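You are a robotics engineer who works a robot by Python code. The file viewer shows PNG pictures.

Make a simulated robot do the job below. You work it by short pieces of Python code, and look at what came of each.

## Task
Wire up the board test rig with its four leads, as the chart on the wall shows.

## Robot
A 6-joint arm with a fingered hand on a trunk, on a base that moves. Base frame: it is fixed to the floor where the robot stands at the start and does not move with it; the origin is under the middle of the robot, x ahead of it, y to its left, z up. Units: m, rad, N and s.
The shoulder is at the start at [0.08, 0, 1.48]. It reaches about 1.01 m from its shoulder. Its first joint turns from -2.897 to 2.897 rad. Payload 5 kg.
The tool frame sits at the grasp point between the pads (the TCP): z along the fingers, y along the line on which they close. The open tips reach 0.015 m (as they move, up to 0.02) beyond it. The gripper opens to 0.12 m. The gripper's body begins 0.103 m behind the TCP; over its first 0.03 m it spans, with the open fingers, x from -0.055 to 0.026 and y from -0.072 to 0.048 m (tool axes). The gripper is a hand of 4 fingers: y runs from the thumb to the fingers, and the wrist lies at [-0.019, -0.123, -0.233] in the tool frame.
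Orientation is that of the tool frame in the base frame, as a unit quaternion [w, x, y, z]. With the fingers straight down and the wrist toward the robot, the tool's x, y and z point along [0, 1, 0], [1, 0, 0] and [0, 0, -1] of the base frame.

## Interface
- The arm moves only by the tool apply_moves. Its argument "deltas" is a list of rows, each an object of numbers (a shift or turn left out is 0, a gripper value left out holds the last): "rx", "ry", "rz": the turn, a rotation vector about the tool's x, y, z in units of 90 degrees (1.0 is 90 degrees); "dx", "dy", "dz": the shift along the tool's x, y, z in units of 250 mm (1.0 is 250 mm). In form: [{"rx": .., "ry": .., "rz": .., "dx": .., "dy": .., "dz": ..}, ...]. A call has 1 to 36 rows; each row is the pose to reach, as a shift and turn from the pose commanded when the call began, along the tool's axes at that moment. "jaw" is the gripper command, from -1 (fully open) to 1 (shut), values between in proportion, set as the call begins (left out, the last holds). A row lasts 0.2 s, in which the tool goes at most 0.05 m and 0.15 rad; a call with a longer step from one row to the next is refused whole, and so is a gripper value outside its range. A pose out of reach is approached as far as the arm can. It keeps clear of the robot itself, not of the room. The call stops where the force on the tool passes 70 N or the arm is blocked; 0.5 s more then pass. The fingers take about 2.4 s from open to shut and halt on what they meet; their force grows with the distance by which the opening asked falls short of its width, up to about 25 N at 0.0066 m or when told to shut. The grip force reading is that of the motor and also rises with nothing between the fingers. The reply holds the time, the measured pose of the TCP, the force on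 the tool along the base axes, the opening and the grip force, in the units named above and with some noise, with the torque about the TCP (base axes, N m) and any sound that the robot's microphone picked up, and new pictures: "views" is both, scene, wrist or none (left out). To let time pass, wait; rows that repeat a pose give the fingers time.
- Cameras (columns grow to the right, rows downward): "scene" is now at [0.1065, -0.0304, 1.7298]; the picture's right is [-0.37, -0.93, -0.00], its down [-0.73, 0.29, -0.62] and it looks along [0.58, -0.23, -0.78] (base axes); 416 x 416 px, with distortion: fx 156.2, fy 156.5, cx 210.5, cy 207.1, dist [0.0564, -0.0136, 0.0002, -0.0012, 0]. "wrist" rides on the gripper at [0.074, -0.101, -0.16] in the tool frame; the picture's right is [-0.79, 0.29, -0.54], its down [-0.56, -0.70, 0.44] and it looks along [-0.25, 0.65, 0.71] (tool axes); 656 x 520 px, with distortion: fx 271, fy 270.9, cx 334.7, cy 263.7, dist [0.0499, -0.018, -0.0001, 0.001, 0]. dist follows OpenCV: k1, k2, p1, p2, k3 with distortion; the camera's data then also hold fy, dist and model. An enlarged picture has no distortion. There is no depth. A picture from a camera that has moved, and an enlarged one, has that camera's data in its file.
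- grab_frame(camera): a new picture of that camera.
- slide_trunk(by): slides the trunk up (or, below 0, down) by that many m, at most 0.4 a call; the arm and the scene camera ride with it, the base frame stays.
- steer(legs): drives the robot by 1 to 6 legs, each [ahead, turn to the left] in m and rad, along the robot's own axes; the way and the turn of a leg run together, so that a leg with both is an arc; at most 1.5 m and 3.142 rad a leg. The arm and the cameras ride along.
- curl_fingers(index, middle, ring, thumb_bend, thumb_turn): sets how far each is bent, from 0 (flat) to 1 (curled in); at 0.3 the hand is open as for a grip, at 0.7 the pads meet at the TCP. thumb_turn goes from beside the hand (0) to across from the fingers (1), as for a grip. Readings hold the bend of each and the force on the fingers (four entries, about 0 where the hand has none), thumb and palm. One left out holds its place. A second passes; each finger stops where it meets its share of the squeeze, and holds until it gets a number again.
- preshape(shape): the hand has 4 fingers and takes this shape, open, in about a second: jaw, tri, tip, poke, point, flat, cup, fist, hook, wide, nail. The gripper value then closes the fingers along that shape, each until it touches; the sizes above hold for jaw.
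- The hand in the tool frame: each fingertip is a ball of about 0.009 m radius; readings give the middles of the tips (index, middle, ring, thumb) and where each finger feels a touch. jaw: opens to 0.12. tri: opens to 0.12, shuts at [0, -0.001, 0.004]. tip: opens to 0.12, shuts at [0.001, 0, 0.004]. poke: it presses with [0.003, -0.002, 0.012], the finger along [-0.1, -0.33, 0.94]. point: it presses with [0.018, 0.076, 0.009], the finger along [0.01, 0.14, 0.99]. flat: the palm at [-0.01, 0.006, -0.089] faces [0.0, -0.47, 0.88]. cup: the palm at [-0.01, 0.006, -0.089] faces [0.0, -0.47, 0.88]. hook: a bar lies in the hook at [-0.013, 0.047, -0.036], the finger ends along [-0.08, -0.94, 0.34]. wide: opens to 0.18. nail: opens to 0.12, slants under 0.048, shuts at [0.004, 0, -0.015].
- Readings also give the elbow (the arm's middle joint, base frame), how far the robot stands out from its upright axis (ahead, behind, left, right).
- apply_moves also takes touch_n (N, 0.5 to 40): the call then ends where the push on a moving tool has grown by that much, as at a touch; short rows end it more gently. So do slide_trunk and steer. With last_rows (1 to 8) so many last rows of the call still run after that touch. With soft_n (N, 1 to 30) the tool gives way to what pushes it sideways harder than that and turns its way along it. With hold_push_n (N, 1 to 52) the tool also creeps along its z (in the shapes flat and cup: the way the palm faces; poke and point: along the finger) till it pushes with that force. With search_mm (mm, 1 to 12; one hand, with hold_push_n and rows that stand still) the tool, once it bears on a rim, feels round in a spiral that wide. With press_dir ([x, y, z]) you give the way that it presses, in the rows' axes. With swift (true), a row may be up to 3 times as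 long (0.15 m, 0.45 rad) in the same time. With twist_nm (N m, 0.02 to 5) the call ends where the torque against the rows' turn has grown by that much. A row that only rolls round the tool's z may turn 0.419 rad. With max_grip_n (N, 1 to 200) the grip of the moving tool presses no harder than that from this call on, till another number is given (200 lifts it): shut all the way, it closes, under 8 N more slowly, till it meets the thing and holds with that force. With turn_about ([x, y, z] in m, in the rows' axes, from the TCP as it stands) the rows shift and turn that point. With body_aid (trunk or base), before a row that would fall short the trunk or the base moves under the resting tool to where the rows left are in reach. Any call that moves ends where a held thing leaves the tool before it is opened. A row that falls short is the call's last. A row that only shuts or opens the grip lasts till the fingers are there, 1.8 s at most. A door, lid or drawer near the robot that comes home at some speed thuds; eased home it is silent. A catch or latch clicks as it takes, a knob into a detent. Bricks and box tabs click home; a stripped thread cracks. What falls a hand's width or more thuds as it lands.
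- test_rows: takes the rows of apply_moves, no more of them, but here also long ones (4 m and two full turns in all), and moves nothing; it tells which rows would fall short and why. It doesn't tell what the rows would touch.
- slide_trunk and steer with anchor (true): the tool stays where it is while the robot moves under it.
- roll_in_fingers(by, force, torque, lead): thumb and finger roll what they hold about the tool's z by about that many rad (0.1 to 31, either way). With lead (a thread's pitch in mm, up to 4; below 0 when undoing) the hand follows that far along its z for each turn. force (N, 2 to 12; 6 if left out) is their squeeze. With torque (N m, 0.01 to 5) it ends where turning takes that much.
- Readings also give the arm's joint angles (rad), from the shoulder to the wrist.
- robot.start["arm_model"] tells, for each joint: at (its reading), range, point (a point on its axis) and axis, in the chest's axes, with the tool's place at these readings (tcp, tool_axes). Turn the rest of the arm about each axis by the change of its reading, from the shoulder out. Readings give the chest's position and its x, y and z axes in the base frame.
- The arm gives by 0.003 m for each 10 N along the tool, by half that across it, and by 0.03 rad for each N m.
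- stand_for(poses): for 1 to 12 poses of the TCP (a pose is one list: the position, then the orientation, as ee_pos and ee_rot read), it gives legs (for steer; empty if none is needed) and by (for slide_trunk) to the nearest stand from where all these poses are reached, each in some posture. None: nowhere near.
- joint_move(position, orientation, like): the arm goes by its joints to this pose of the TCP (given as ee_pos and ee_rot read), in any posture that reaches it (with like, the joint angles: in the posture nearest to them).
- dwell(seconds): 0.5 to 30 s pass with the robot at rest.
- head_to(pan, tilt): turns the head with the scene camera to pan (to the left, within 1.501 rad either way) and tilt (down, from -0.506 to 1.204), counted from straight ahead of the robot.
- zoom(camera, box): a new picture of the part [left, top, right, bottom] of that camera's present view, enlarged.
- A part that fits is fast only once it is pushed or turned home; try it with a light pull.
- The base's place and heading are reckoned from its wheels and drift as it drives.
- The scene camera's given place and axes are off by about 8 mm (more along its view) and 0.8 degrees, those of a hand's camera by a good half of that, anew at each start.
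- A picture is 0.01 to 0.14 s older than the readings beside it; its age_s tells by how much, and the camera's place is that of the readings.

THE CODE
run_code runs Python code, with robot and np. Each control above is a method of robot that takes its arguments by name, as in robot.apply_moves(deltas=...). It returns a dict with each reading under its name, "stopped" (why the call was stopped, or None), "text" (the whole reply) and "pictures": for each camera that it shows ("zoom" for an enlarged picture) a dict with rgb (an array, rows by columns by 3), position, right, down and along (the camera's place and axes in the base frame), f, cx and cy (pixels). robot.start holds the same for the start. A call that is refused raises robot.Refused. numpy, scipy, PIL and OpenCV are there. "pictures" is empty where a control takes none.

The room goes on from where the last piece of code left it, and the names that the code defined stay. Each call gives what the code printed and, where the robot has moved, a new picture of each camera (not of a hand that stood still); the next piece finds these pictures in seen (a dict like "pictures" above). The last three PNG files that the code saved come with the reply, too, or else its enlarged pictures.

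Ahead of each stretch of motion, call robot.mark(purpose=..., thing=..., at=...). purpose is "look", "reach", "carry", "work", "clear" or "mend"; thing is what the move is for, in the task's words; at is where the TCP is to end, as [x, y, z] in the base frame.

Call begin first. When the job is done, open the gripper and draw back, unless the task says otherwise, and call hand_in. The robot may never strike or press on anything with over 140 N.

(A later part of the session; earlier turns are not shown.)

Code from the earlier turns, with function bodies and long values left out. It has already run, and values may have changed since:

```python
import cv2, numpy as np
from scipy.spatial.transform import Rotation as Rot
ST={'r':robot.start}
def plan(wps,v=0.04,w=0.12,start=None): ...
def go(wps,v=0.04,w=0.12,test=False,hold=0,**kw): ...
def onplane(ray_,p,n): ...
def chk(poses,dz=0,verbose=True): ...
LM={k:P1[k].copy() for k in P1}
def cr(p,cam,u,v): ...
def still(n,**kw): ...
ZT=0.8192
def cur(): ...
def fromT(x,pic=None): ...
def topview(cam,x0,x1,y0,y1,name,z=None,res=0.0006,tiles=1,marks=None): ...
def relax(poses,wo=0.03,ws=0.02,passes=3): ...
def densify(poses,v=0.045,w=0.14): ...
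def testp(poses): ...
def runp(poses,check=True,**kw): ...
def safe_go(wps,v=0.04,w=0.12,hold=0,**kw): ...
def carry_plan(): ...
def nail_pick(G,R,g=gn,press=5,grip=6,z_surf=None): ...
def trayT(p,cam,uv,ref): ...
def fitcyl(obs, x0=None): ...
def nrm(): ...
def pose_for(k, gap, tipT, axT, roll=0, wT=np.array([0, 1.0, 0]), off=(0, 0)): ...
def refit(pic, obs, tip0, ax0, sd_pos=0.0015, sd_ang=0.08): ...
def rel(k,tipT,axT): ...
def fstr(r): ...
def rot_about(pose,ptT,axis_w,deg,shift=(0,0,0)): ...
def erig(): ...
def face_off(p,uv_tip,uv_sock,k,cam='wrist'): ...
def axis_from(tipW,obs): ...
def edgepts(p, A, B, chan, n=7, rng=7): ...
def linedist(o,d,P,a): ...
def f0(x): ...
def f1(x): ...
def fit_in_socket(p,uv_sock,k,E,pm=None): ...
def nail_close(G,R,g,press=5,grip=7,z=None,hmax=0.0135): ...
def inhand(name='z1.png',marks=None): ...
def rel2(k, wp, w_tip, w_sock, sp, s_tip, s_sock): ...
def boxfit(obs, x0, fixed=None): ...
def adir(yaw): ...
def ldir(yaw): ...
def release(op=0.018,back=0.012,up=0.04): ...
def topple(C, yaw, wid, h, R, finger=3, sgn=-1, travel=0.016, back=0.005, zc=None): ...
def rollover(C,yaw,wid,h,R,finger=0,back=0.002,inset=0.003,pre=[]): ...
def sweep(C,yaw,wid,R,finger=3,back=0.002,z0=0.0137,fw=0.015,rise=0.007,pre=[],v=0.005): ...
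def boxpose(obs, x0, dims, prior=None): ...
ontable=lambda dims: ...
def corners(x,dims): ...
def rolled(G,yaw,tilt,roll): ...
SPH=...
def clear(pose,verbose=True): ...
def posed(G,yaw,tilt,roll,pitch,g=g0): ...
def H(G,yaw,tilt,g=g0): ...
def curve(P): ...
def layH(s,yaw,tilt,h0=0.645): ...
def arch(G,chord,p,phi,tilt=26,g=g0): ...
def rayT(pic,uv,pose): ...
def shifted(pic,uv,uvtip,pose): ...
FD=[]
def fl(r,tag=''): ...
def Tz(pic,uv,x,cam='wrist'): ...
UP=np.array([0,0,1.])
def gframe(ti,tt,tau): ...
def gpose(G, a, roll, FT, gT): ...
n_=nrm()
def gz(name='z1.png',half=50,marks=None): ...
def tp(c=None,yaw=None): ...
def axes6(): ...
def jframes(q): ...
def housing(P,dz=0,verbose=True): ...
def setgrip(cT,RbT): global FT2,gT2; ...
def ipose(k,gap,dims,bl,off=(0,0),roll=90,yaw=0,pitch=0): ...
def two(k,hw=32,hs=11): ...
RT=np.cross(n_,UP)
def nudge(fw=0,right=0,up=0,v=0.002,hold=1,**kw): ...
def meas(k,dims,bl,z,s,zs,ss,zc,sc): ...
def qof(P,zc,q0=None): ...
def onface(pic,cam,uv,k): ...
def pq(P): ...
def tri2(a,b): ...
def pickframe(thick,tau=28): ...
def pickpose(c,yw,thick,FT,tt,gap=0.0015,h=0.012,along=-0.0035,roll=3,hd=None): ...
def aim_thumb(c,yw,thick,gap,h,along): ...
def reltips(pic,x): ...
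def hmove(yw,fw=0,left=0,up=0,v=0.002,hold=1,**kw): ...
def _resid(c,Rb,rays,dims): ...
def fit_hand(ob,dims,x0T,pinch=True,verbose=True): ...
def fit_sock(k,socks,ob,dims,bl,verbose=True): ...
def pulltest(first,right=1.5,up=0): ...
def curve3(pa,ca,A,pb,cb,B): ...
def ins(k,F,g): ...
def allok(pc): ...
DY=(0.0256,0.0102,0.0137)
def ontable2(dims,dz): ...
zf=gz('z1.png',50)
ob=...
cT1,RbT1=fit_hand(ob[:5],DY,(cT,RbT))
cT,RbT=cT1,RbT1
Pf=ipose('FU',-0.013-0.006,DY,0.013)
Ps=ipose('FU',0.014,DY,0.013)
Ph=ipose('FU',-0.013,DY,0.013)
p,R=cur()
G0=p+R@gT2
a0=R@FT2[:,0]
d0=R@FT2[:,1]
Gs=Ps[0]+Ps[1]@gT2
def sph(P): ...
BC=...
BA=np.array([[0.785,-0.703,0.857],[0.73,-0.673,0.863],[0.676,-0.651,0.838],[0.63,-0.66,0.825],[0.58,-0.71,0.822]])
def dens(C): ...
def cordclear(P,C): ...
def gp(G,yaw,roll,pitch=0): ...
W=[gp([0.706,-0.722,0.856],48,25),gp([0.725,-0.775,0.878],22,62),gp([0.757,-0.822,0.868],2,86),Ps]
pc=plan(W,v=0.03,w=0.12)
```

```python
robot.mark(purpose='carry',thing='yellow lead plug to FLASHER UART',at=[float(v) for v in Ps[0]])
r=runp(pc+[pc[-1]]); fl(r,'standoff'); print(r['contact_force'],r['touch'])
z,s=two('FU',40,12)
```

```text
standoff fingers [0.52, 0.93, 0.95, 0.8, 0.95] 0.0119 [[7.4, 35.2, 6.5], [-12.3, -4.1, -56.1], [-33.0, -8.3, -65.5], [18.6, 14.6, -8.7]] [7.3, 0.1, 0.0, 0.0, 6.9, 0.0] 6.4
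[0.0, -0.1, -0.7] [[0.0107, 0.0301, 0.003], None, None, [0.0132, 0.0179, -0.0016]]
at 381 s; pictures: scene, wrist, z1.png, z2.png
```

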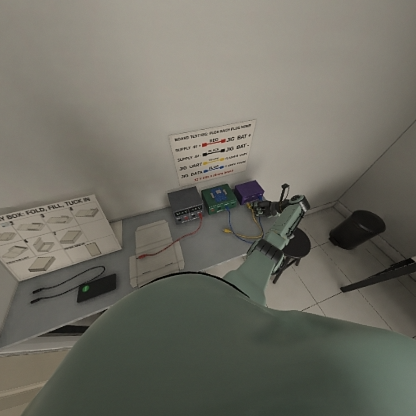

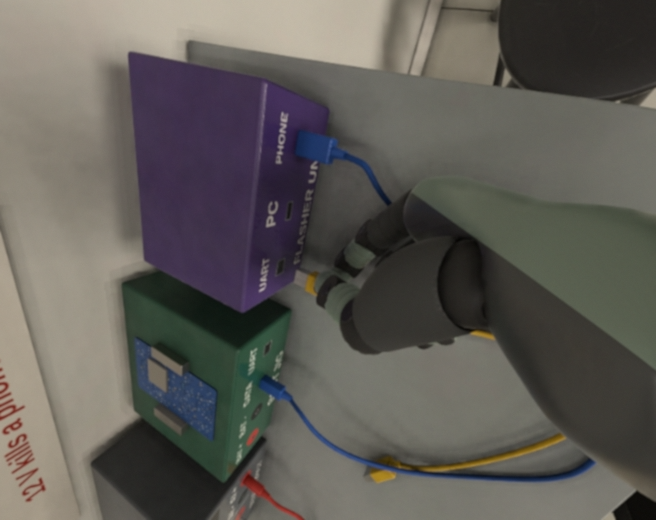

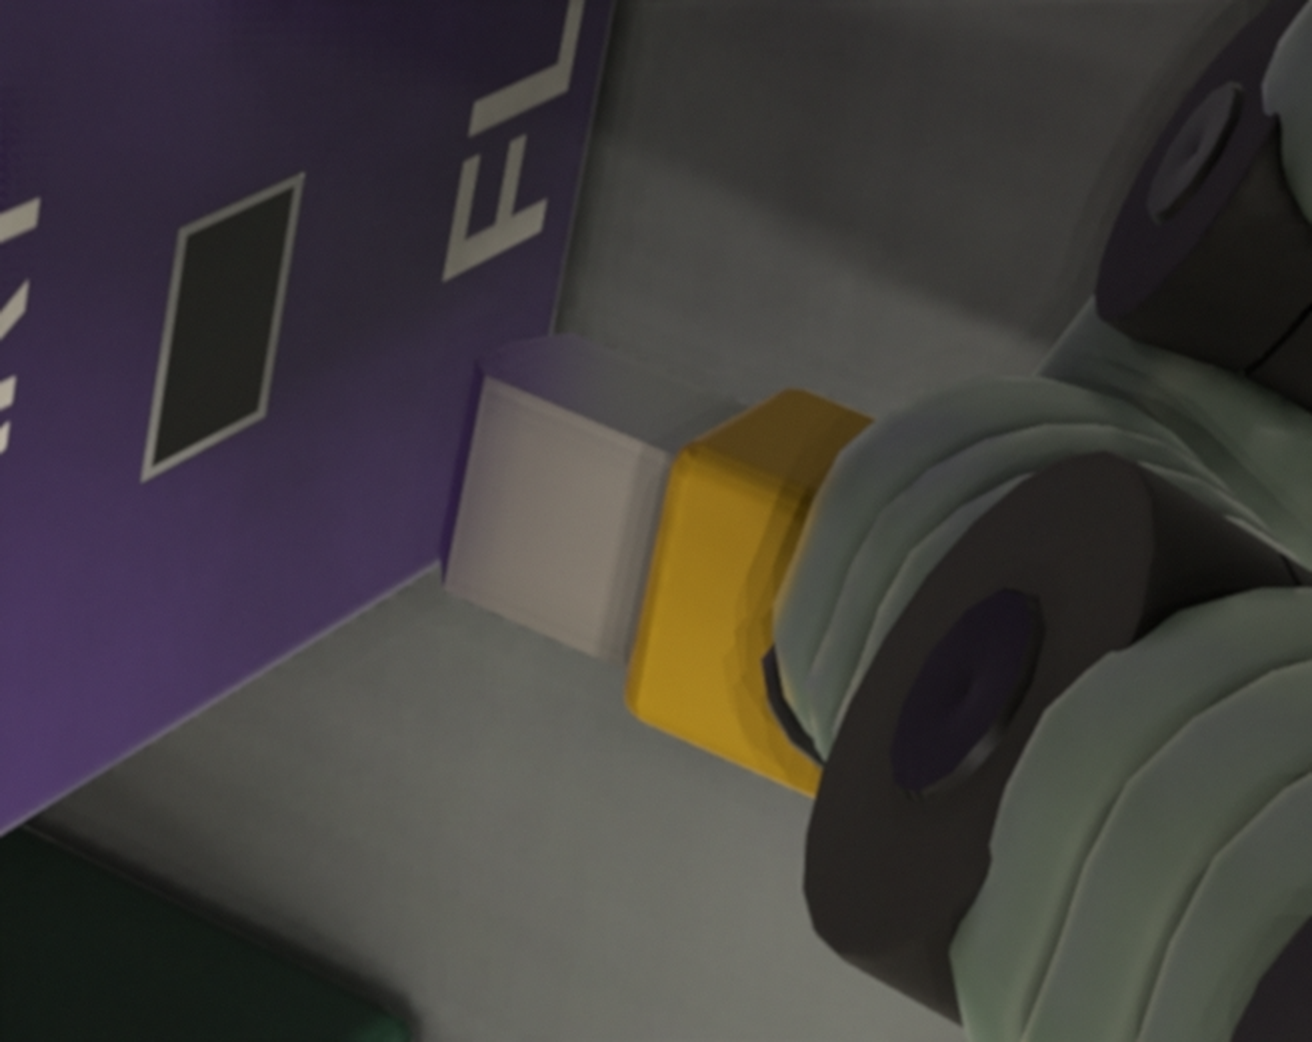

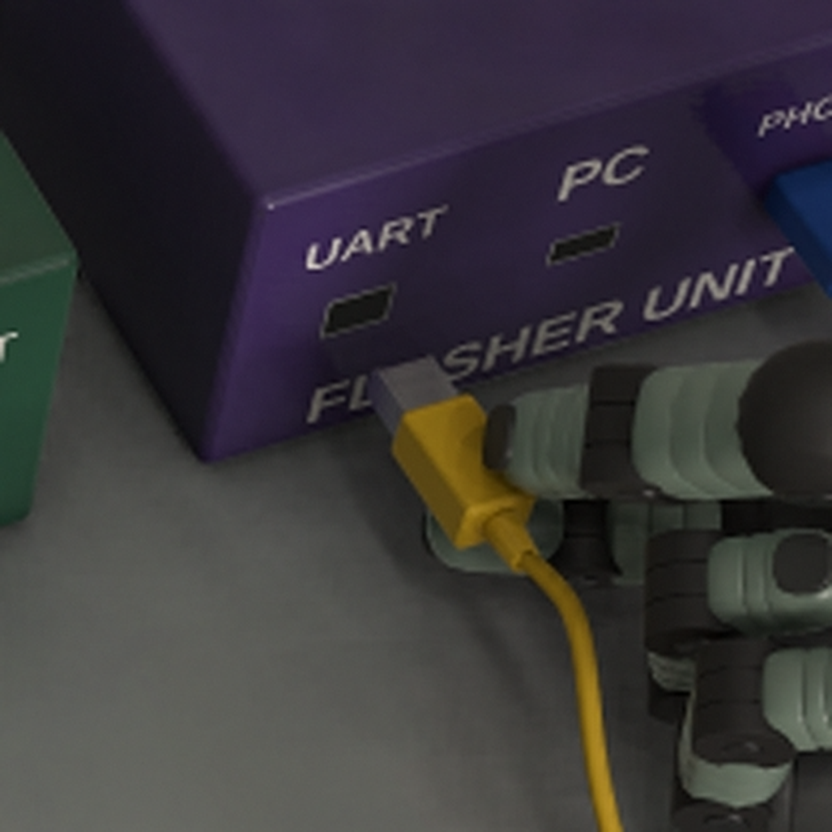

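```python
ob=[(z,'wrist',(792,388),(1,-1,1)),(z,'wrist',(680,449),(1,1,1)),(z,'wrist',(625,708),(1,1,-1)),(z,'wrist',(815,797),(0,1,-1)),
    (s,'scene',(402,416),(1,1,-1)),(s,'scene',(392,452),(1,-1,-1)),(s,'scene',(466,509),(-1,1,-1)),(s,'scene',(455,548),(-1,-1,-1)),(s,'scene',(472,394),(1,1,1))]
c1,R1,o=fit_sock('FU',[(z,'wrist',(223.7,326)),(s,'scene',(358,311))],ob,DY,0.013)
print(c1,cT,np.degrees(Rot.from_matrix(RbT.T@R1).as_rotvec()))
def sockgeo(k,pic,cam,cs):
    X=np.array([onplane(cr(pic,cam,*u),LM[k],n_) for u in cs]); c=X.mean(0)
    print('centre-LM right %.1f up %.1f'%((c-LM[k])@RT*1e3,(c-LM[k])[2]*1e3),[(round((x-c)@RT*1e3,1),round((x-c)[2]*1e3,1)) for x in X])
sockgeo('FU',z,'wrist',[(179,231),(305,172),(266,416),(141,483)])
sockgeo('FU',s,'scene',[(327,307),(395,284),(389,315),(321,338)])
```

```text
wrist shift [-1.3  0.6 -0.6] scene shift [-1.5  0.3 -1.2] 
 {'gap': 15.7, 'right': 0.0, 'up': -0.5, 'yaw': -0.6, 'pitch': -2.3, 'roll': 0.7} rms 0.12
 res [0.14, 0.16, 0.26, 0.04, 0.29, 0.25, 0.26, 0.2, 0.36]
[0.0139 0.0216 0.0065] [0.0149 0.0228 0.0079] [ 0.5691 -0.642  -2.1671]
centre-LM right 1.7 up 2.7 [(np.float64(6.9), np.float64(5.2)), (np.float64(7.0), np.float64(-5.2)), (np.float64(-6.9), np.float64(-5.2)), (np.float64(-6.9), np.float64(5.2))]
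centre-LM right -1.0 up 3.4 [(np.float64(-7.3), np.float64(4.1)), (np.float64(6.8), np.float64(5.1)), (np.float64(7.3), np.float64(-4.1)), (np.float64(-6.8), np.float64(-5.1))]
at 381 s; pictures: none, as the robot has not moved
```

```python
setgrip(c1,R1)
P=ipose('FU',0.003,DY,0.013); clear(P); print((P[0]-cur()[0])*1e3)
robot.mark(purpose='work',thing='push yellow plug into FLASHER UART',at=[float(v) for v in ipose('FU',-0.013,DY,0.013)[0]])
r=safe_go([P],v=0.005,w=0.03,hold=1); fl(r,'pre'); print(r['contact_force'])
z,s=two('FU',32,10)
```

```text
table iPIP 5  box iTip 22 [11.9519 -1.0266 -1.4647]
pre fingers [0.52, 0.93, 0.95, 0.8, 0.95] 0.0119 [[7.4, 35.2, 6.5], [-12.3, -4.1, -56.1], [-33.0, -8.3, -65.5], [18.6, 14.6, -8.7]] [7.4, 0.1, 0.1, 0.0, 7.0, 0.0] 7.1
[-0.6, 0.8, 0.4]
at 382 s; pictures: scene, wrist, z1.png, z2.png
```

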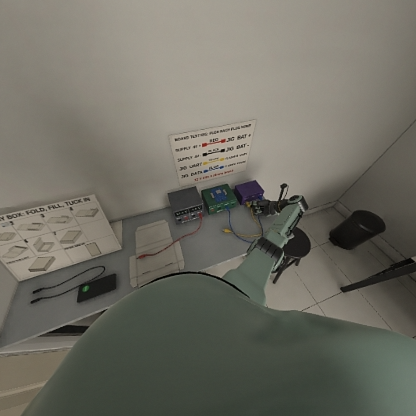

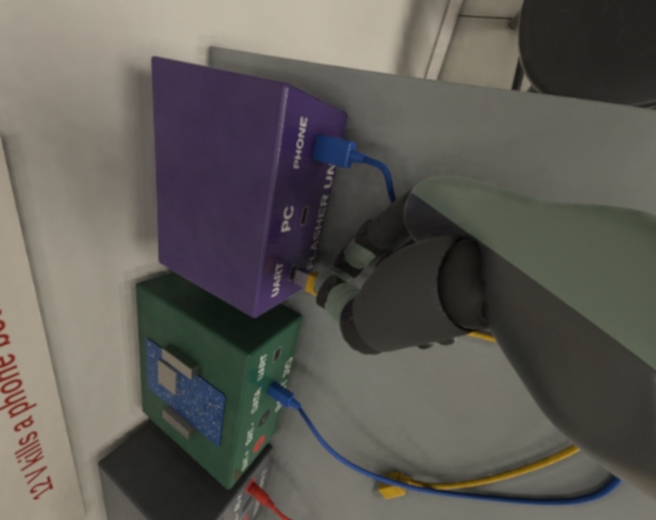

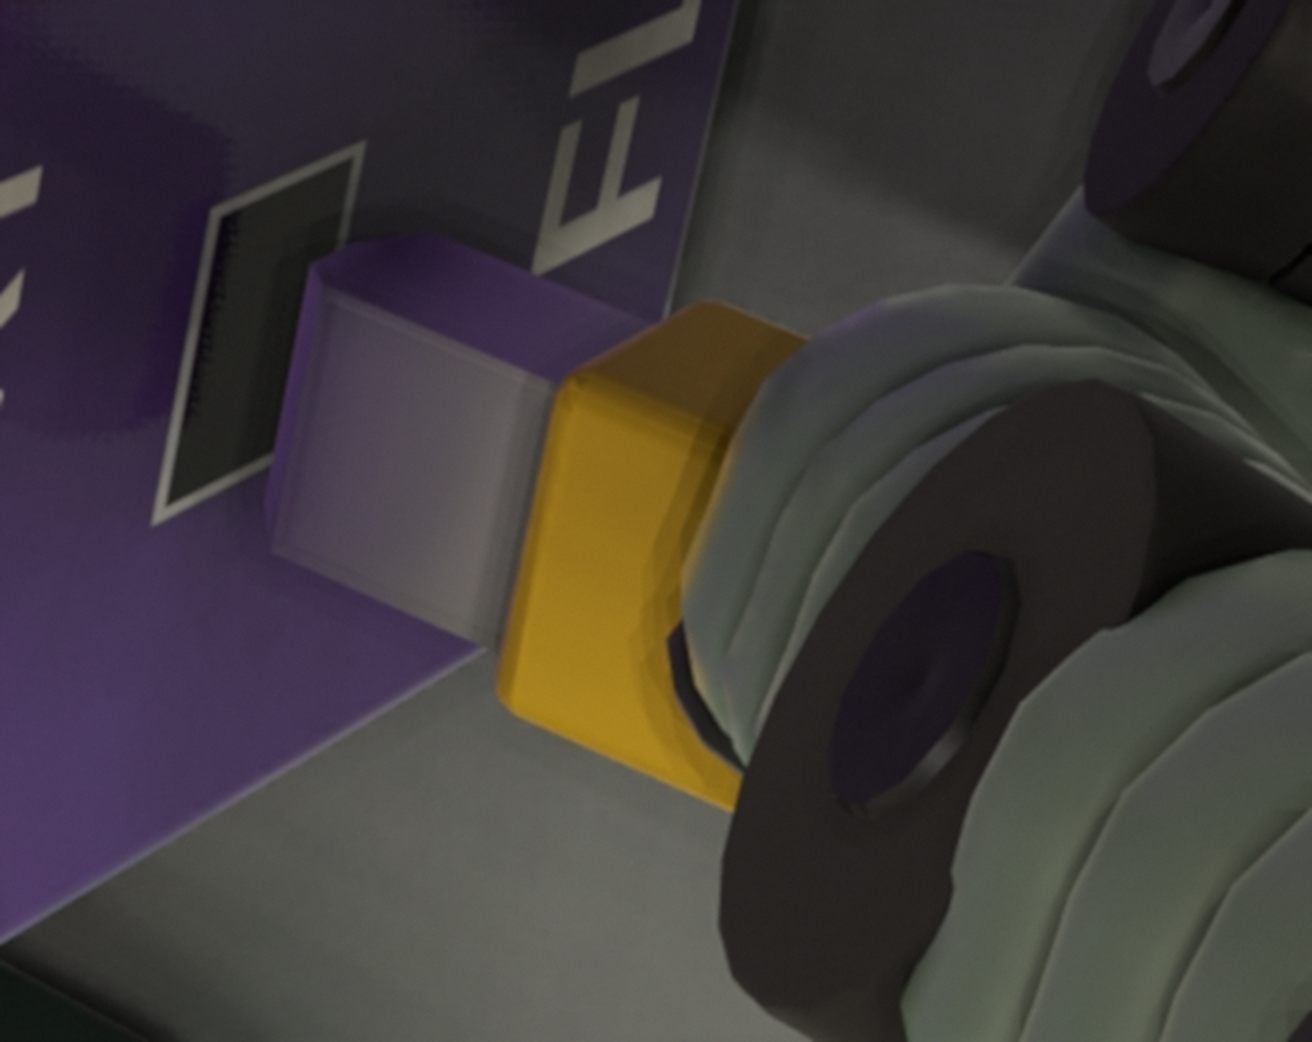

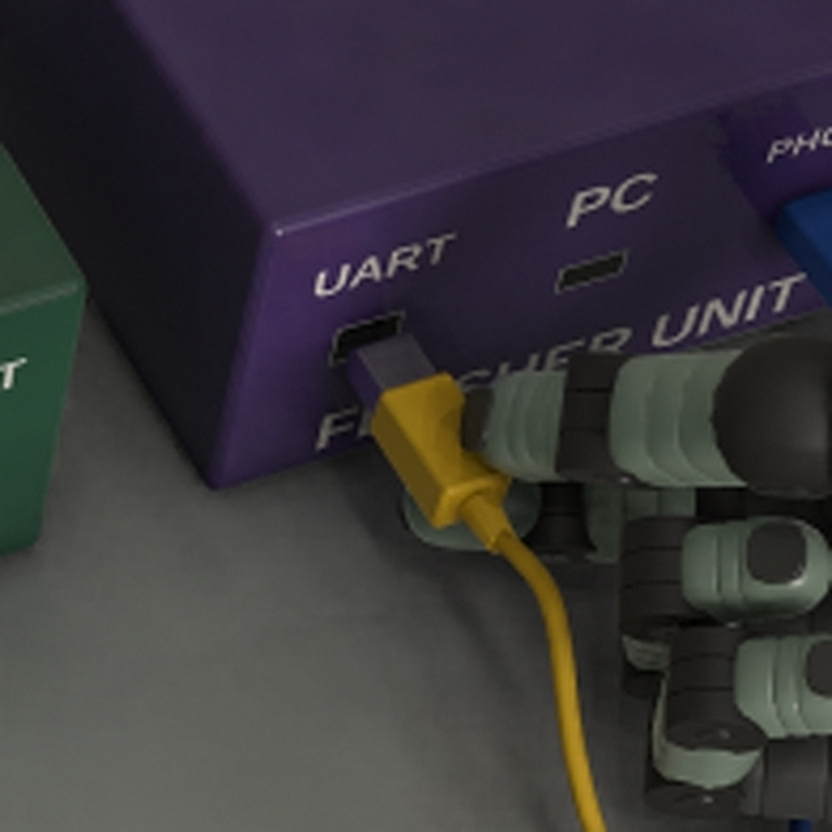

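```python
ob=[(z,'wrist',(708,299),(1,-1,1)),(z,'wrist',(567,376),(1,1,1)),(z,'wrist',(496,703),(1,1,-1)),(z,'wrist',(735,811),(0,1,-1)),
    (s,'scene',(381,394),(1,1,-1)),(s,'scene',(371,430),(1,-1,-1)),(s,'scene',(446,488),(-1,1,-1)),(s,'scene',(435,528),(-1,-1,-1)),(s,'scene',(450,372),(1,1,1))]
c1,R1,o=fit_sock('FU',[(z,'wrist',(259.9,331.2)),(s,'scene',(367,339))],ob,DY,0.013)
print(c1,np.degrees(Rot.from_matrix(RbT.T@R1).as_rotvec()))
# blade corners, wrist: top face near the tip (325,283) right, (272,550) left; body end
p,R=cur(); c=p+R@c1; Rb=R@R1
for nm,uv in (('tip top right',(325,283)),('tip top left',(272,550)),('root top right',(556,385)),('root top left',(500,652))):
    o_,d_=cr(z,'wrist',*uv); cc,dd=cr(z,'wrist',259.9,331.2); e=LM['FU']-cc; o_=o_+e-dd*(e@dd)
    X=onplane((o_,d_),c+Rb[:,1]*0.004,Rb[:,1]); print(nm,((X-c)@Rb*1e3).round(1))
```

```text
wrist shift [-0.5  0.1 -0.3] scene shift [-1.3  0.3 -1.1] 
 {'gap': 3.6, 'right': 0.1, 'up': 0.1, 'yaw': 0.1, 'pitch': -0.9, 'roll': 0.5} rms 0.14
 res [0.26, 0.14, 0.46, 0.1, 0.09, 0.15, 0.4, 0.21, 0.29]
[0.0147 0.0222 0.0075] [ 1.1651 -0.4368 -3.1443]
tip top right [24.5  4.   5.4]
tip top left [24.4  4.  -6.4]
root top right [13.7  4.   5.8]
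root top left [13.5  4.  -5.9]
at 382 s; pictures: none, as the robot has not moved
```

```python
setgrip(c1,R1)
r=nudge(10,0,0,v=0.002,hold=1,touch_n=5); print(r['touch'])
z,s=two('FU',32,10)
```

```text
None F fw -4.0 right 0.4 up -0.8 moved [ 9.8  2.1 -0.5] [7.9, 0.0, 0.0, 0.1, 7.2, 0.0] [[8.2, 33.5, 5.7], [18.6, 14.6, -8.7]] None
[[0.0104, 0.0288, 0.0046], None, None, [0.0131, 0.0174, -0.0005]]
at 384 s; pictures: scene, wrist, z1.png, z2.png
```

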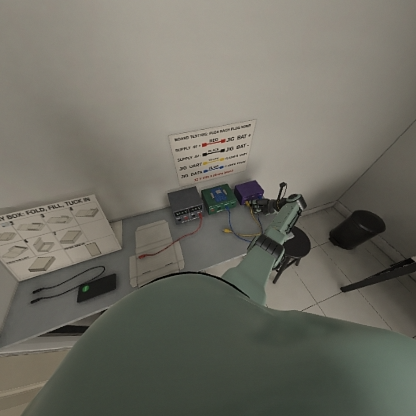

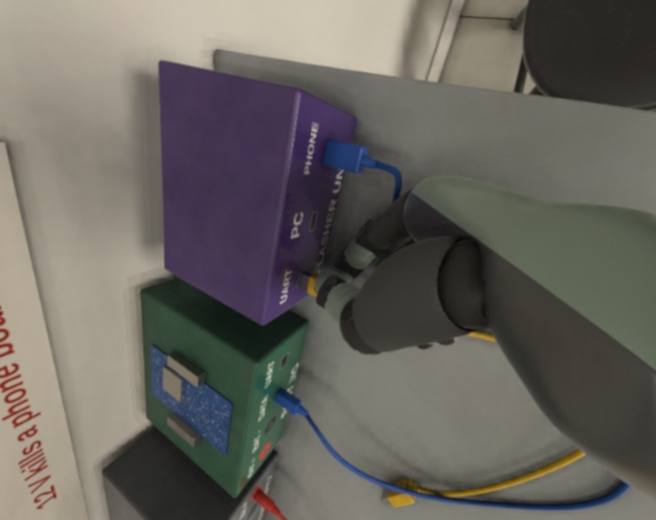

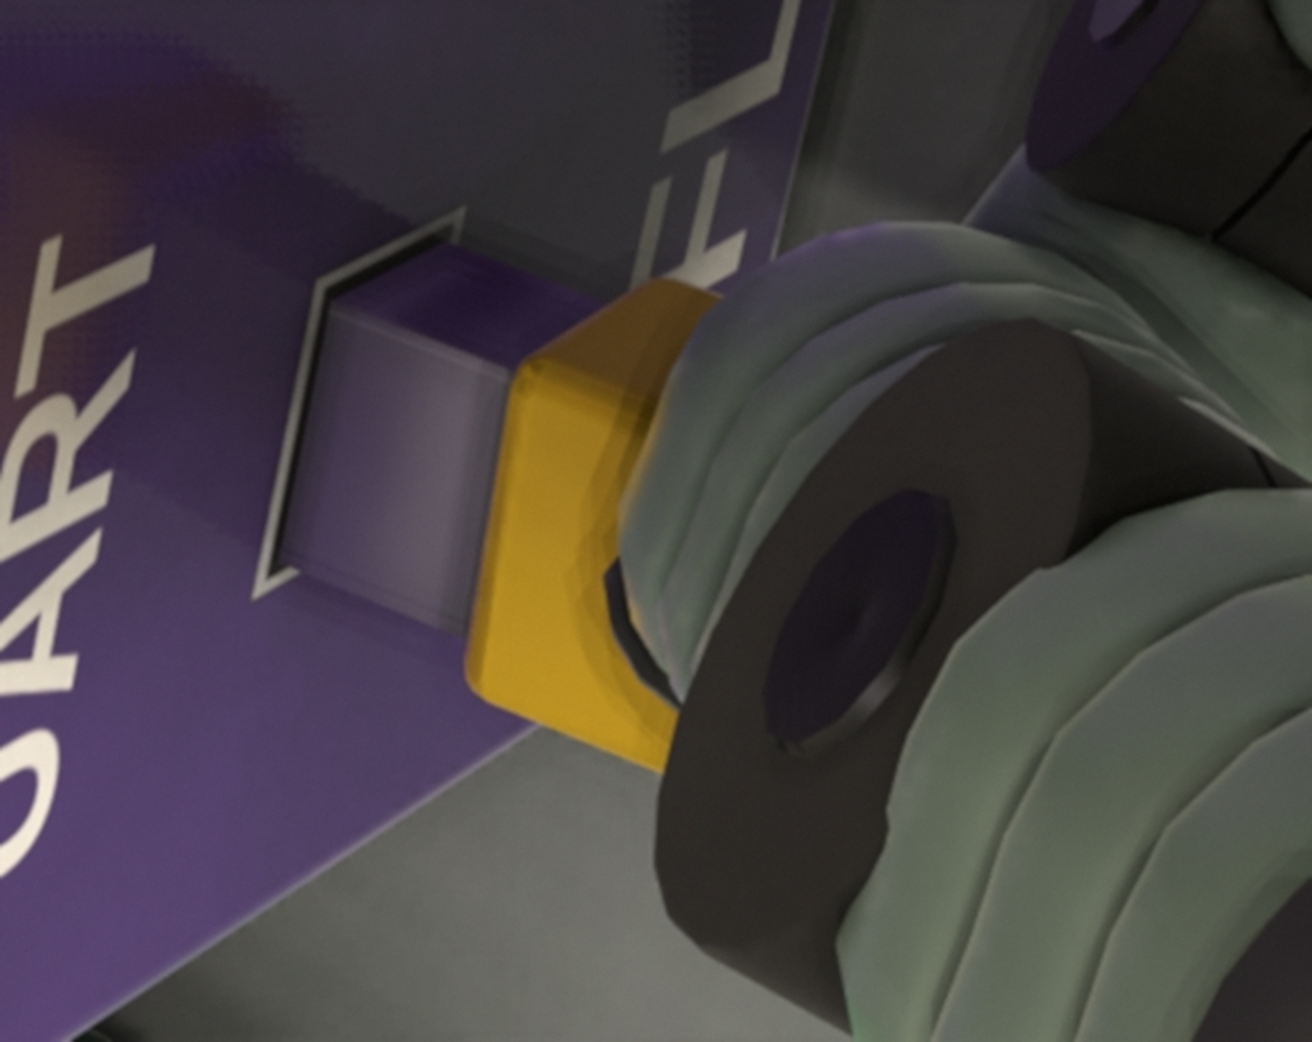

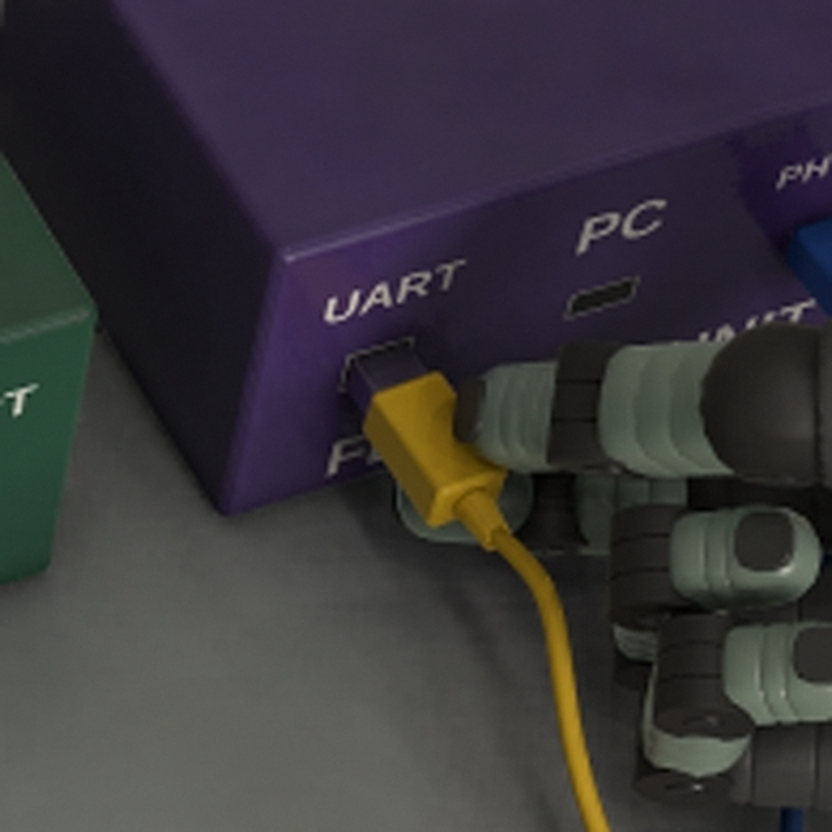

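```python
ob=[(z,'wrist',(662,276),(1,-1,1)),(z,'wrist',(522,362),(1,1,1)),(z,'wrist',(464,688),(1,1,-1)),(z,'wrist',(662,773),(0,1,-1)),
    (s,'scene',(372,396),(1,1,-1)),(s,'scene',(362,432),(1,-1,-1)),(s,'scene',(440,488),(-1,1,-1)),(s,'scene',(429,528),(-1,-1,-1)),(s,'scene',(441,370),(1,1,1))]
c1,R1,o=fit_sock('FU',[(z,'wrist',(361,402)),(s,'scene',(377,366))],ob,DY,0.013)
f=np.array(ST['r']['fingertips']); print('index',((f[0]-c1)@R1*1e3).round(1),'thumb',((f[3]-c1)@R1*1e3).round(1))
```

```text
wrist shift [-1.9  0.9 -0.6] scene shift [-1.3  0.1 -0.9] 
 {'gap': -4.0, 'right': 0.1, 'up': -0.8, 'yaw': 1.5, 'pitch': -0.8, 'roll': -0.9} rms 0.16
 res [0.33, 0.14, 0.46, 0.02, 0.1, 0.27, 0.39, 0.26, 0.43]
index [ -0.8 -11.5   5.1] thumb [-5.2 12.8 13.1]
at 384 s; pictures: none, as the robot has not moved
```

```python
r=still(1,max_grip_n=34)
fl(robot.curl_fingers(index=0.66,thumb_bend=0.86),'tight')
print(ST['r']['touch'],ST['r']['contact_force'])
z,s=two('FU',32,10)
```

```text
tight fingers [0.51, 0.93, 0.95, 0.84, 0.97] 0.0119 [[7.4, 36.2, 6.5], [-12.3, -4.1, -56.1], [-33.0, -8.3, -65.5], [16.9, 16.9, -8.2]] [9.9, 0.0, 0.1, 0.1, 10.2, 0.0] 10.0
[[0.0085, 0.0316, 0.003], None, None, [0.0108, 0.0201, 0.001]] [-4.0, 0.4, 0.5]
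at 386 s; pictures: scene, wrist, z1.png, z2.png
```

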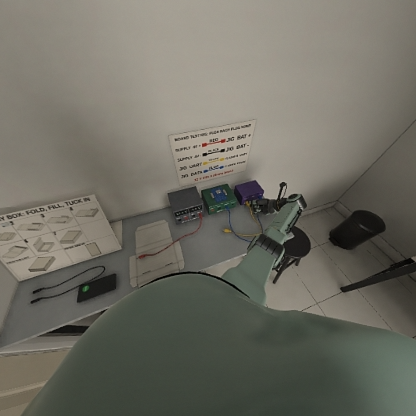

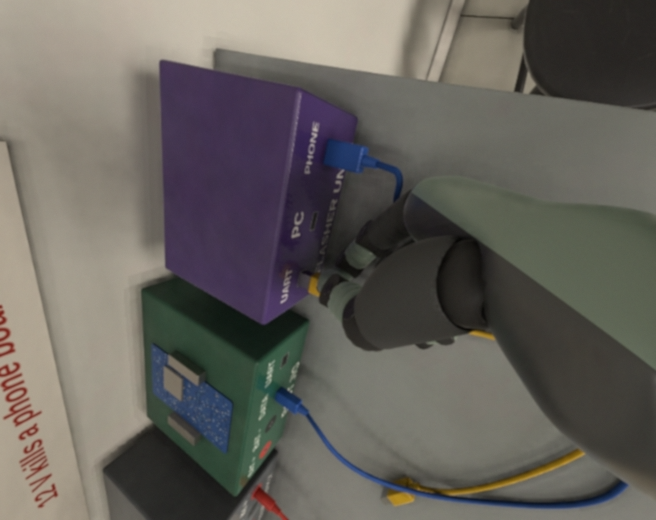

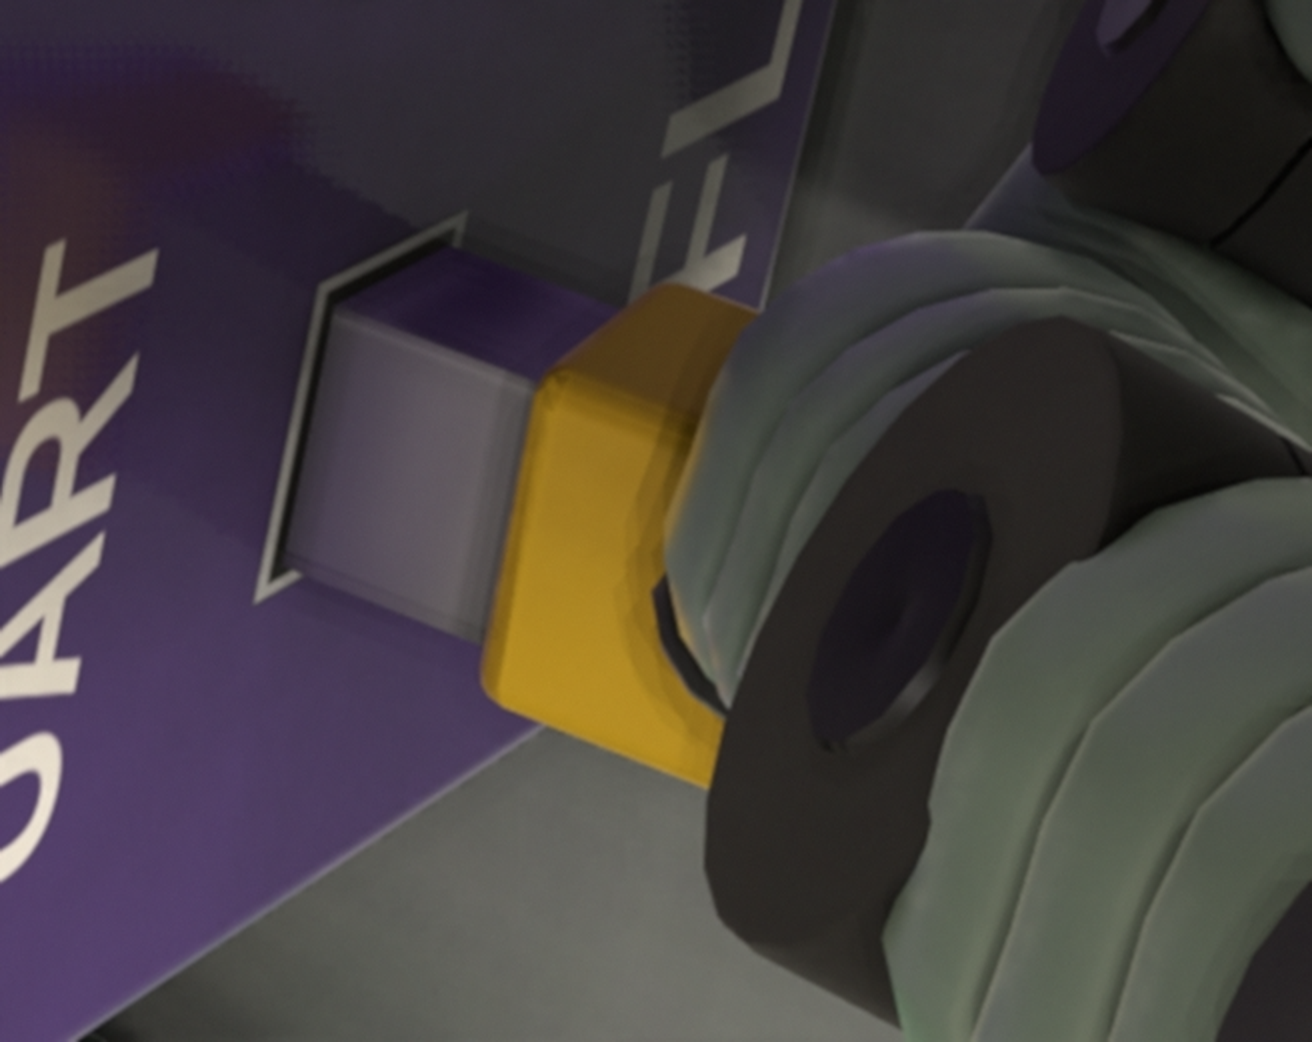

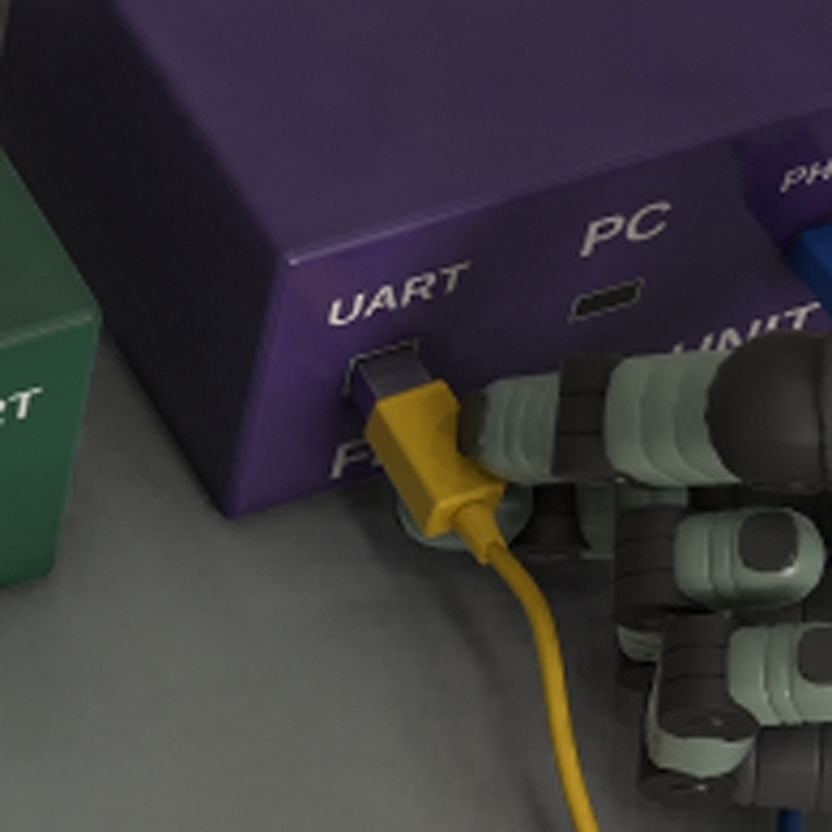

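```python
r=nudge(10,-0.7,0,v=0.002,hold=1,touch_n=9); print(r['touch'])
z,s=two('FU',32,10)
```

```text
None F fw -10.4 right 1.9 up 1.0 moved [7.2 1.7 0.1] [10.6, 0.1, 0.1, 0.0, 13.1, 0.0] [[6.4, 34.8, 7.7], [17.4, 17.2, -9.7]] None
[[0.0093, 0.0295, 0.0033], None, None, [0.0118, 0.0192, 0.0009]]
at 388 s; pictures: scene, wrist, z1.png, z2.png
```

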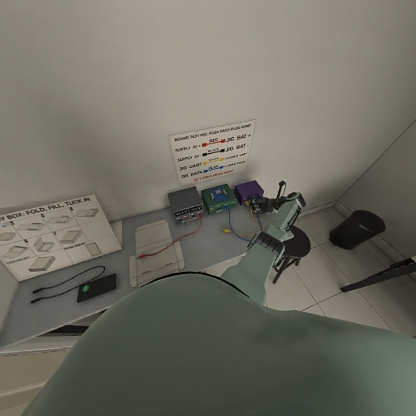

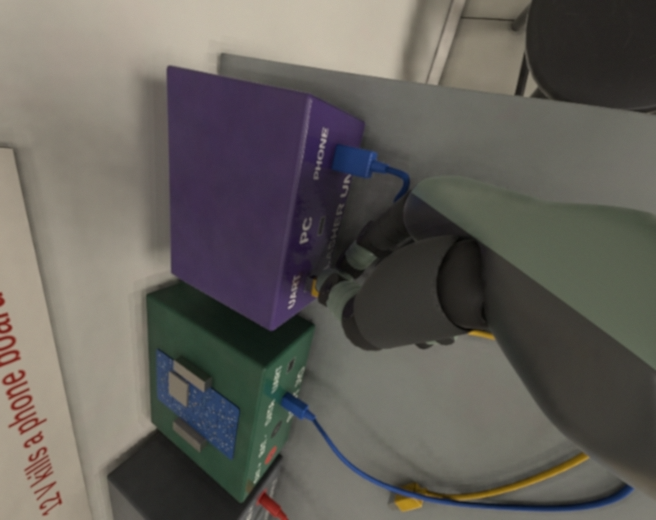

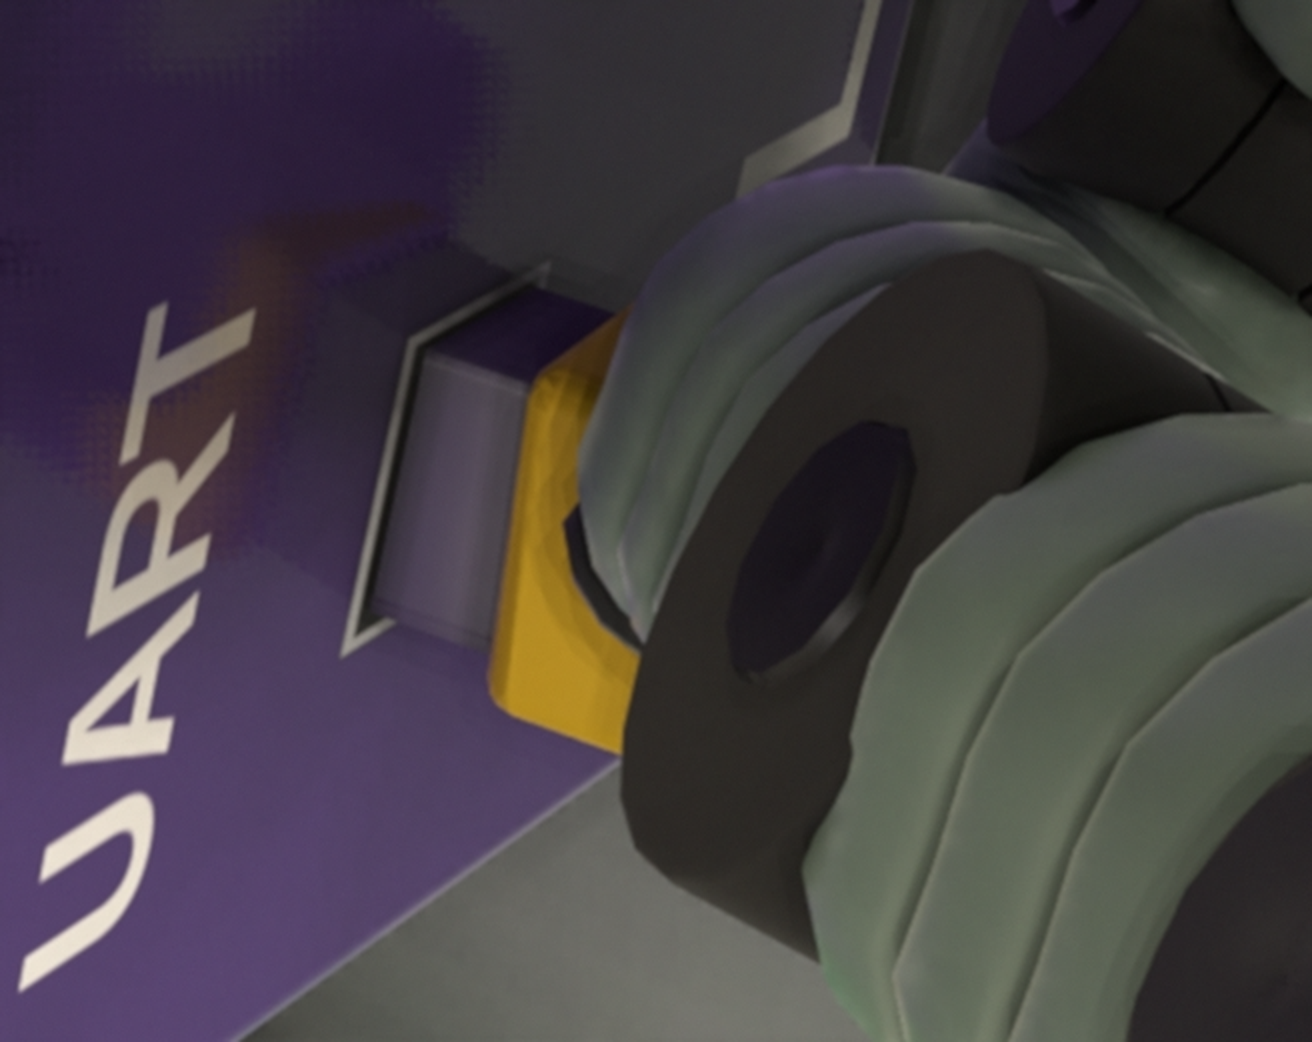

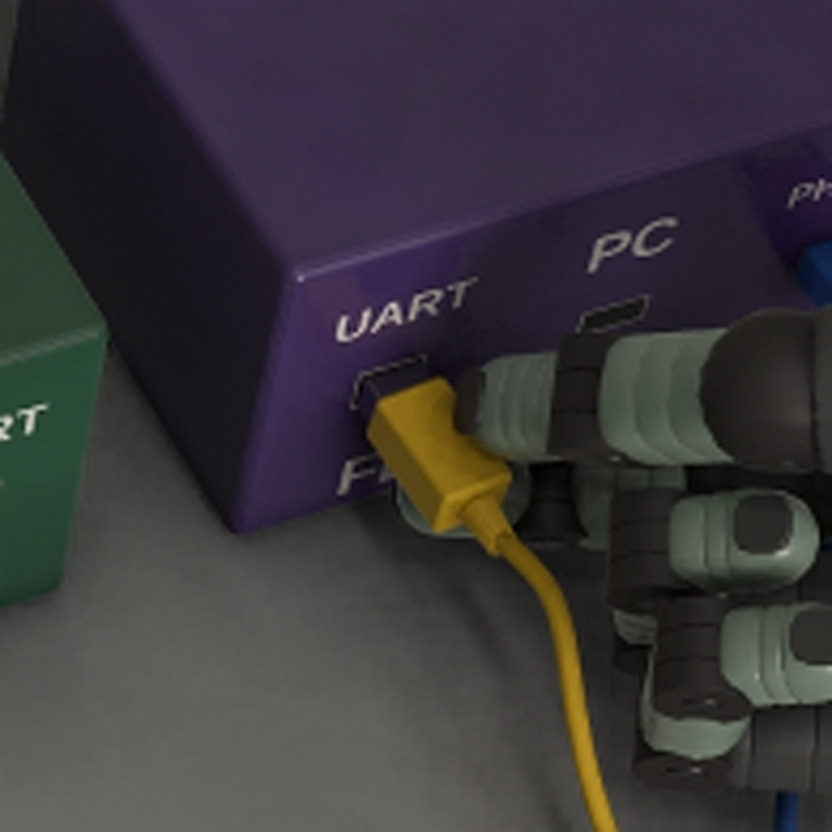

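```python
ob=[(z,'wrist',(630,306),(1,-1,0)),(z,'wrist',(538,373),(1,1,1)),(z,'wrist',(488,702),(1,1,-1)),(z,'wrist',(622,753),(0,1,-1)),
    (s,'scene',(376,401),(1,1,-1)),(s,'scene',(366,437),(1,-1,-1)),(s,'scene',(447,494),(-1,1,-1)),(s,'scene',(436,534),(-1,-1,-1)),(s,'scene',(444,376),(1,1,1)),(s,'scene',(514,468),(-1,1,1))]
ob[0]=(z,'wrist',(630,306),(1,0,1))
c1,R1,o=fit_sock('FU',[(z,'wrist',(447,459)),(s,'scene',(389,382))],ob,DY,0.013)
f=np.array(ST['r']['fingertips']); print('index',((f[0]-c1)@R1*1e3).round(1),'thumb',((f[3]-c1)@R1*1e3).round(1),[((np.array(q)-c1)@R1*1e3).round(1) for q in ST['r']['touch'] if q])
print(ST['r']['joint angles'],ST['r']['moment'])
```

```text
wrist shift [-2.3  0.7 -0.8] scene shift [-1.6  0.4 -1.3] 
 {'gap': -7.7, 'right': -0.4, 'up': -1.2, 'yaw': 3.9, 'pitch': -0.1, 'roll': -0.6} rms 0.17
 res [0.4, 0.2, 0.36, 0.11, 0.12, 0.27, 0.22, 0.42, 0.41, 0.38]
index [  2.6 -12.3   3.7] thumb [-3.  11.9 14.5] [array([ 1.1, -5.4,  6.1]), array([-0.5,  5.3,  4.6])]
[1.056, 0.791, 0.0, 0.709, 0.759, -1.541, 0.843] [0.02, 0.16, -0.21]
at 388 s; pictures: none, as the robot has not moved
```

```python
p,R=cur()
r=go([(p+n_*0.001-RT*0.0028,R),(p+n_*0.0075-RT*0.0032,R)],v=0.002,hold=1,touch_n=7)
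F=np.array(r['contact_force']); print(r['stopped'],'F fw %.1f right %.1f up %.1f'%(F@n_,F@RT,F[2]),r['finger forces'],r['touch'],r.get('sound'),(cur()[0]-p)*1e3)
z,s=two('FU',32,10)
```

```text
None F fw -12.3 right 3.2 up 2.5 [10.7, 0.0, 0.1, 0.1, 14.4, 0.0] [[0.0091, 0.0296, 0.0024], None, None, [0.0127, 0.0195, 0.0011]] None [4.7187 2.0361 1.0112]
at 389 s; pictures: scene, wrist, z1.png, z2.png
```

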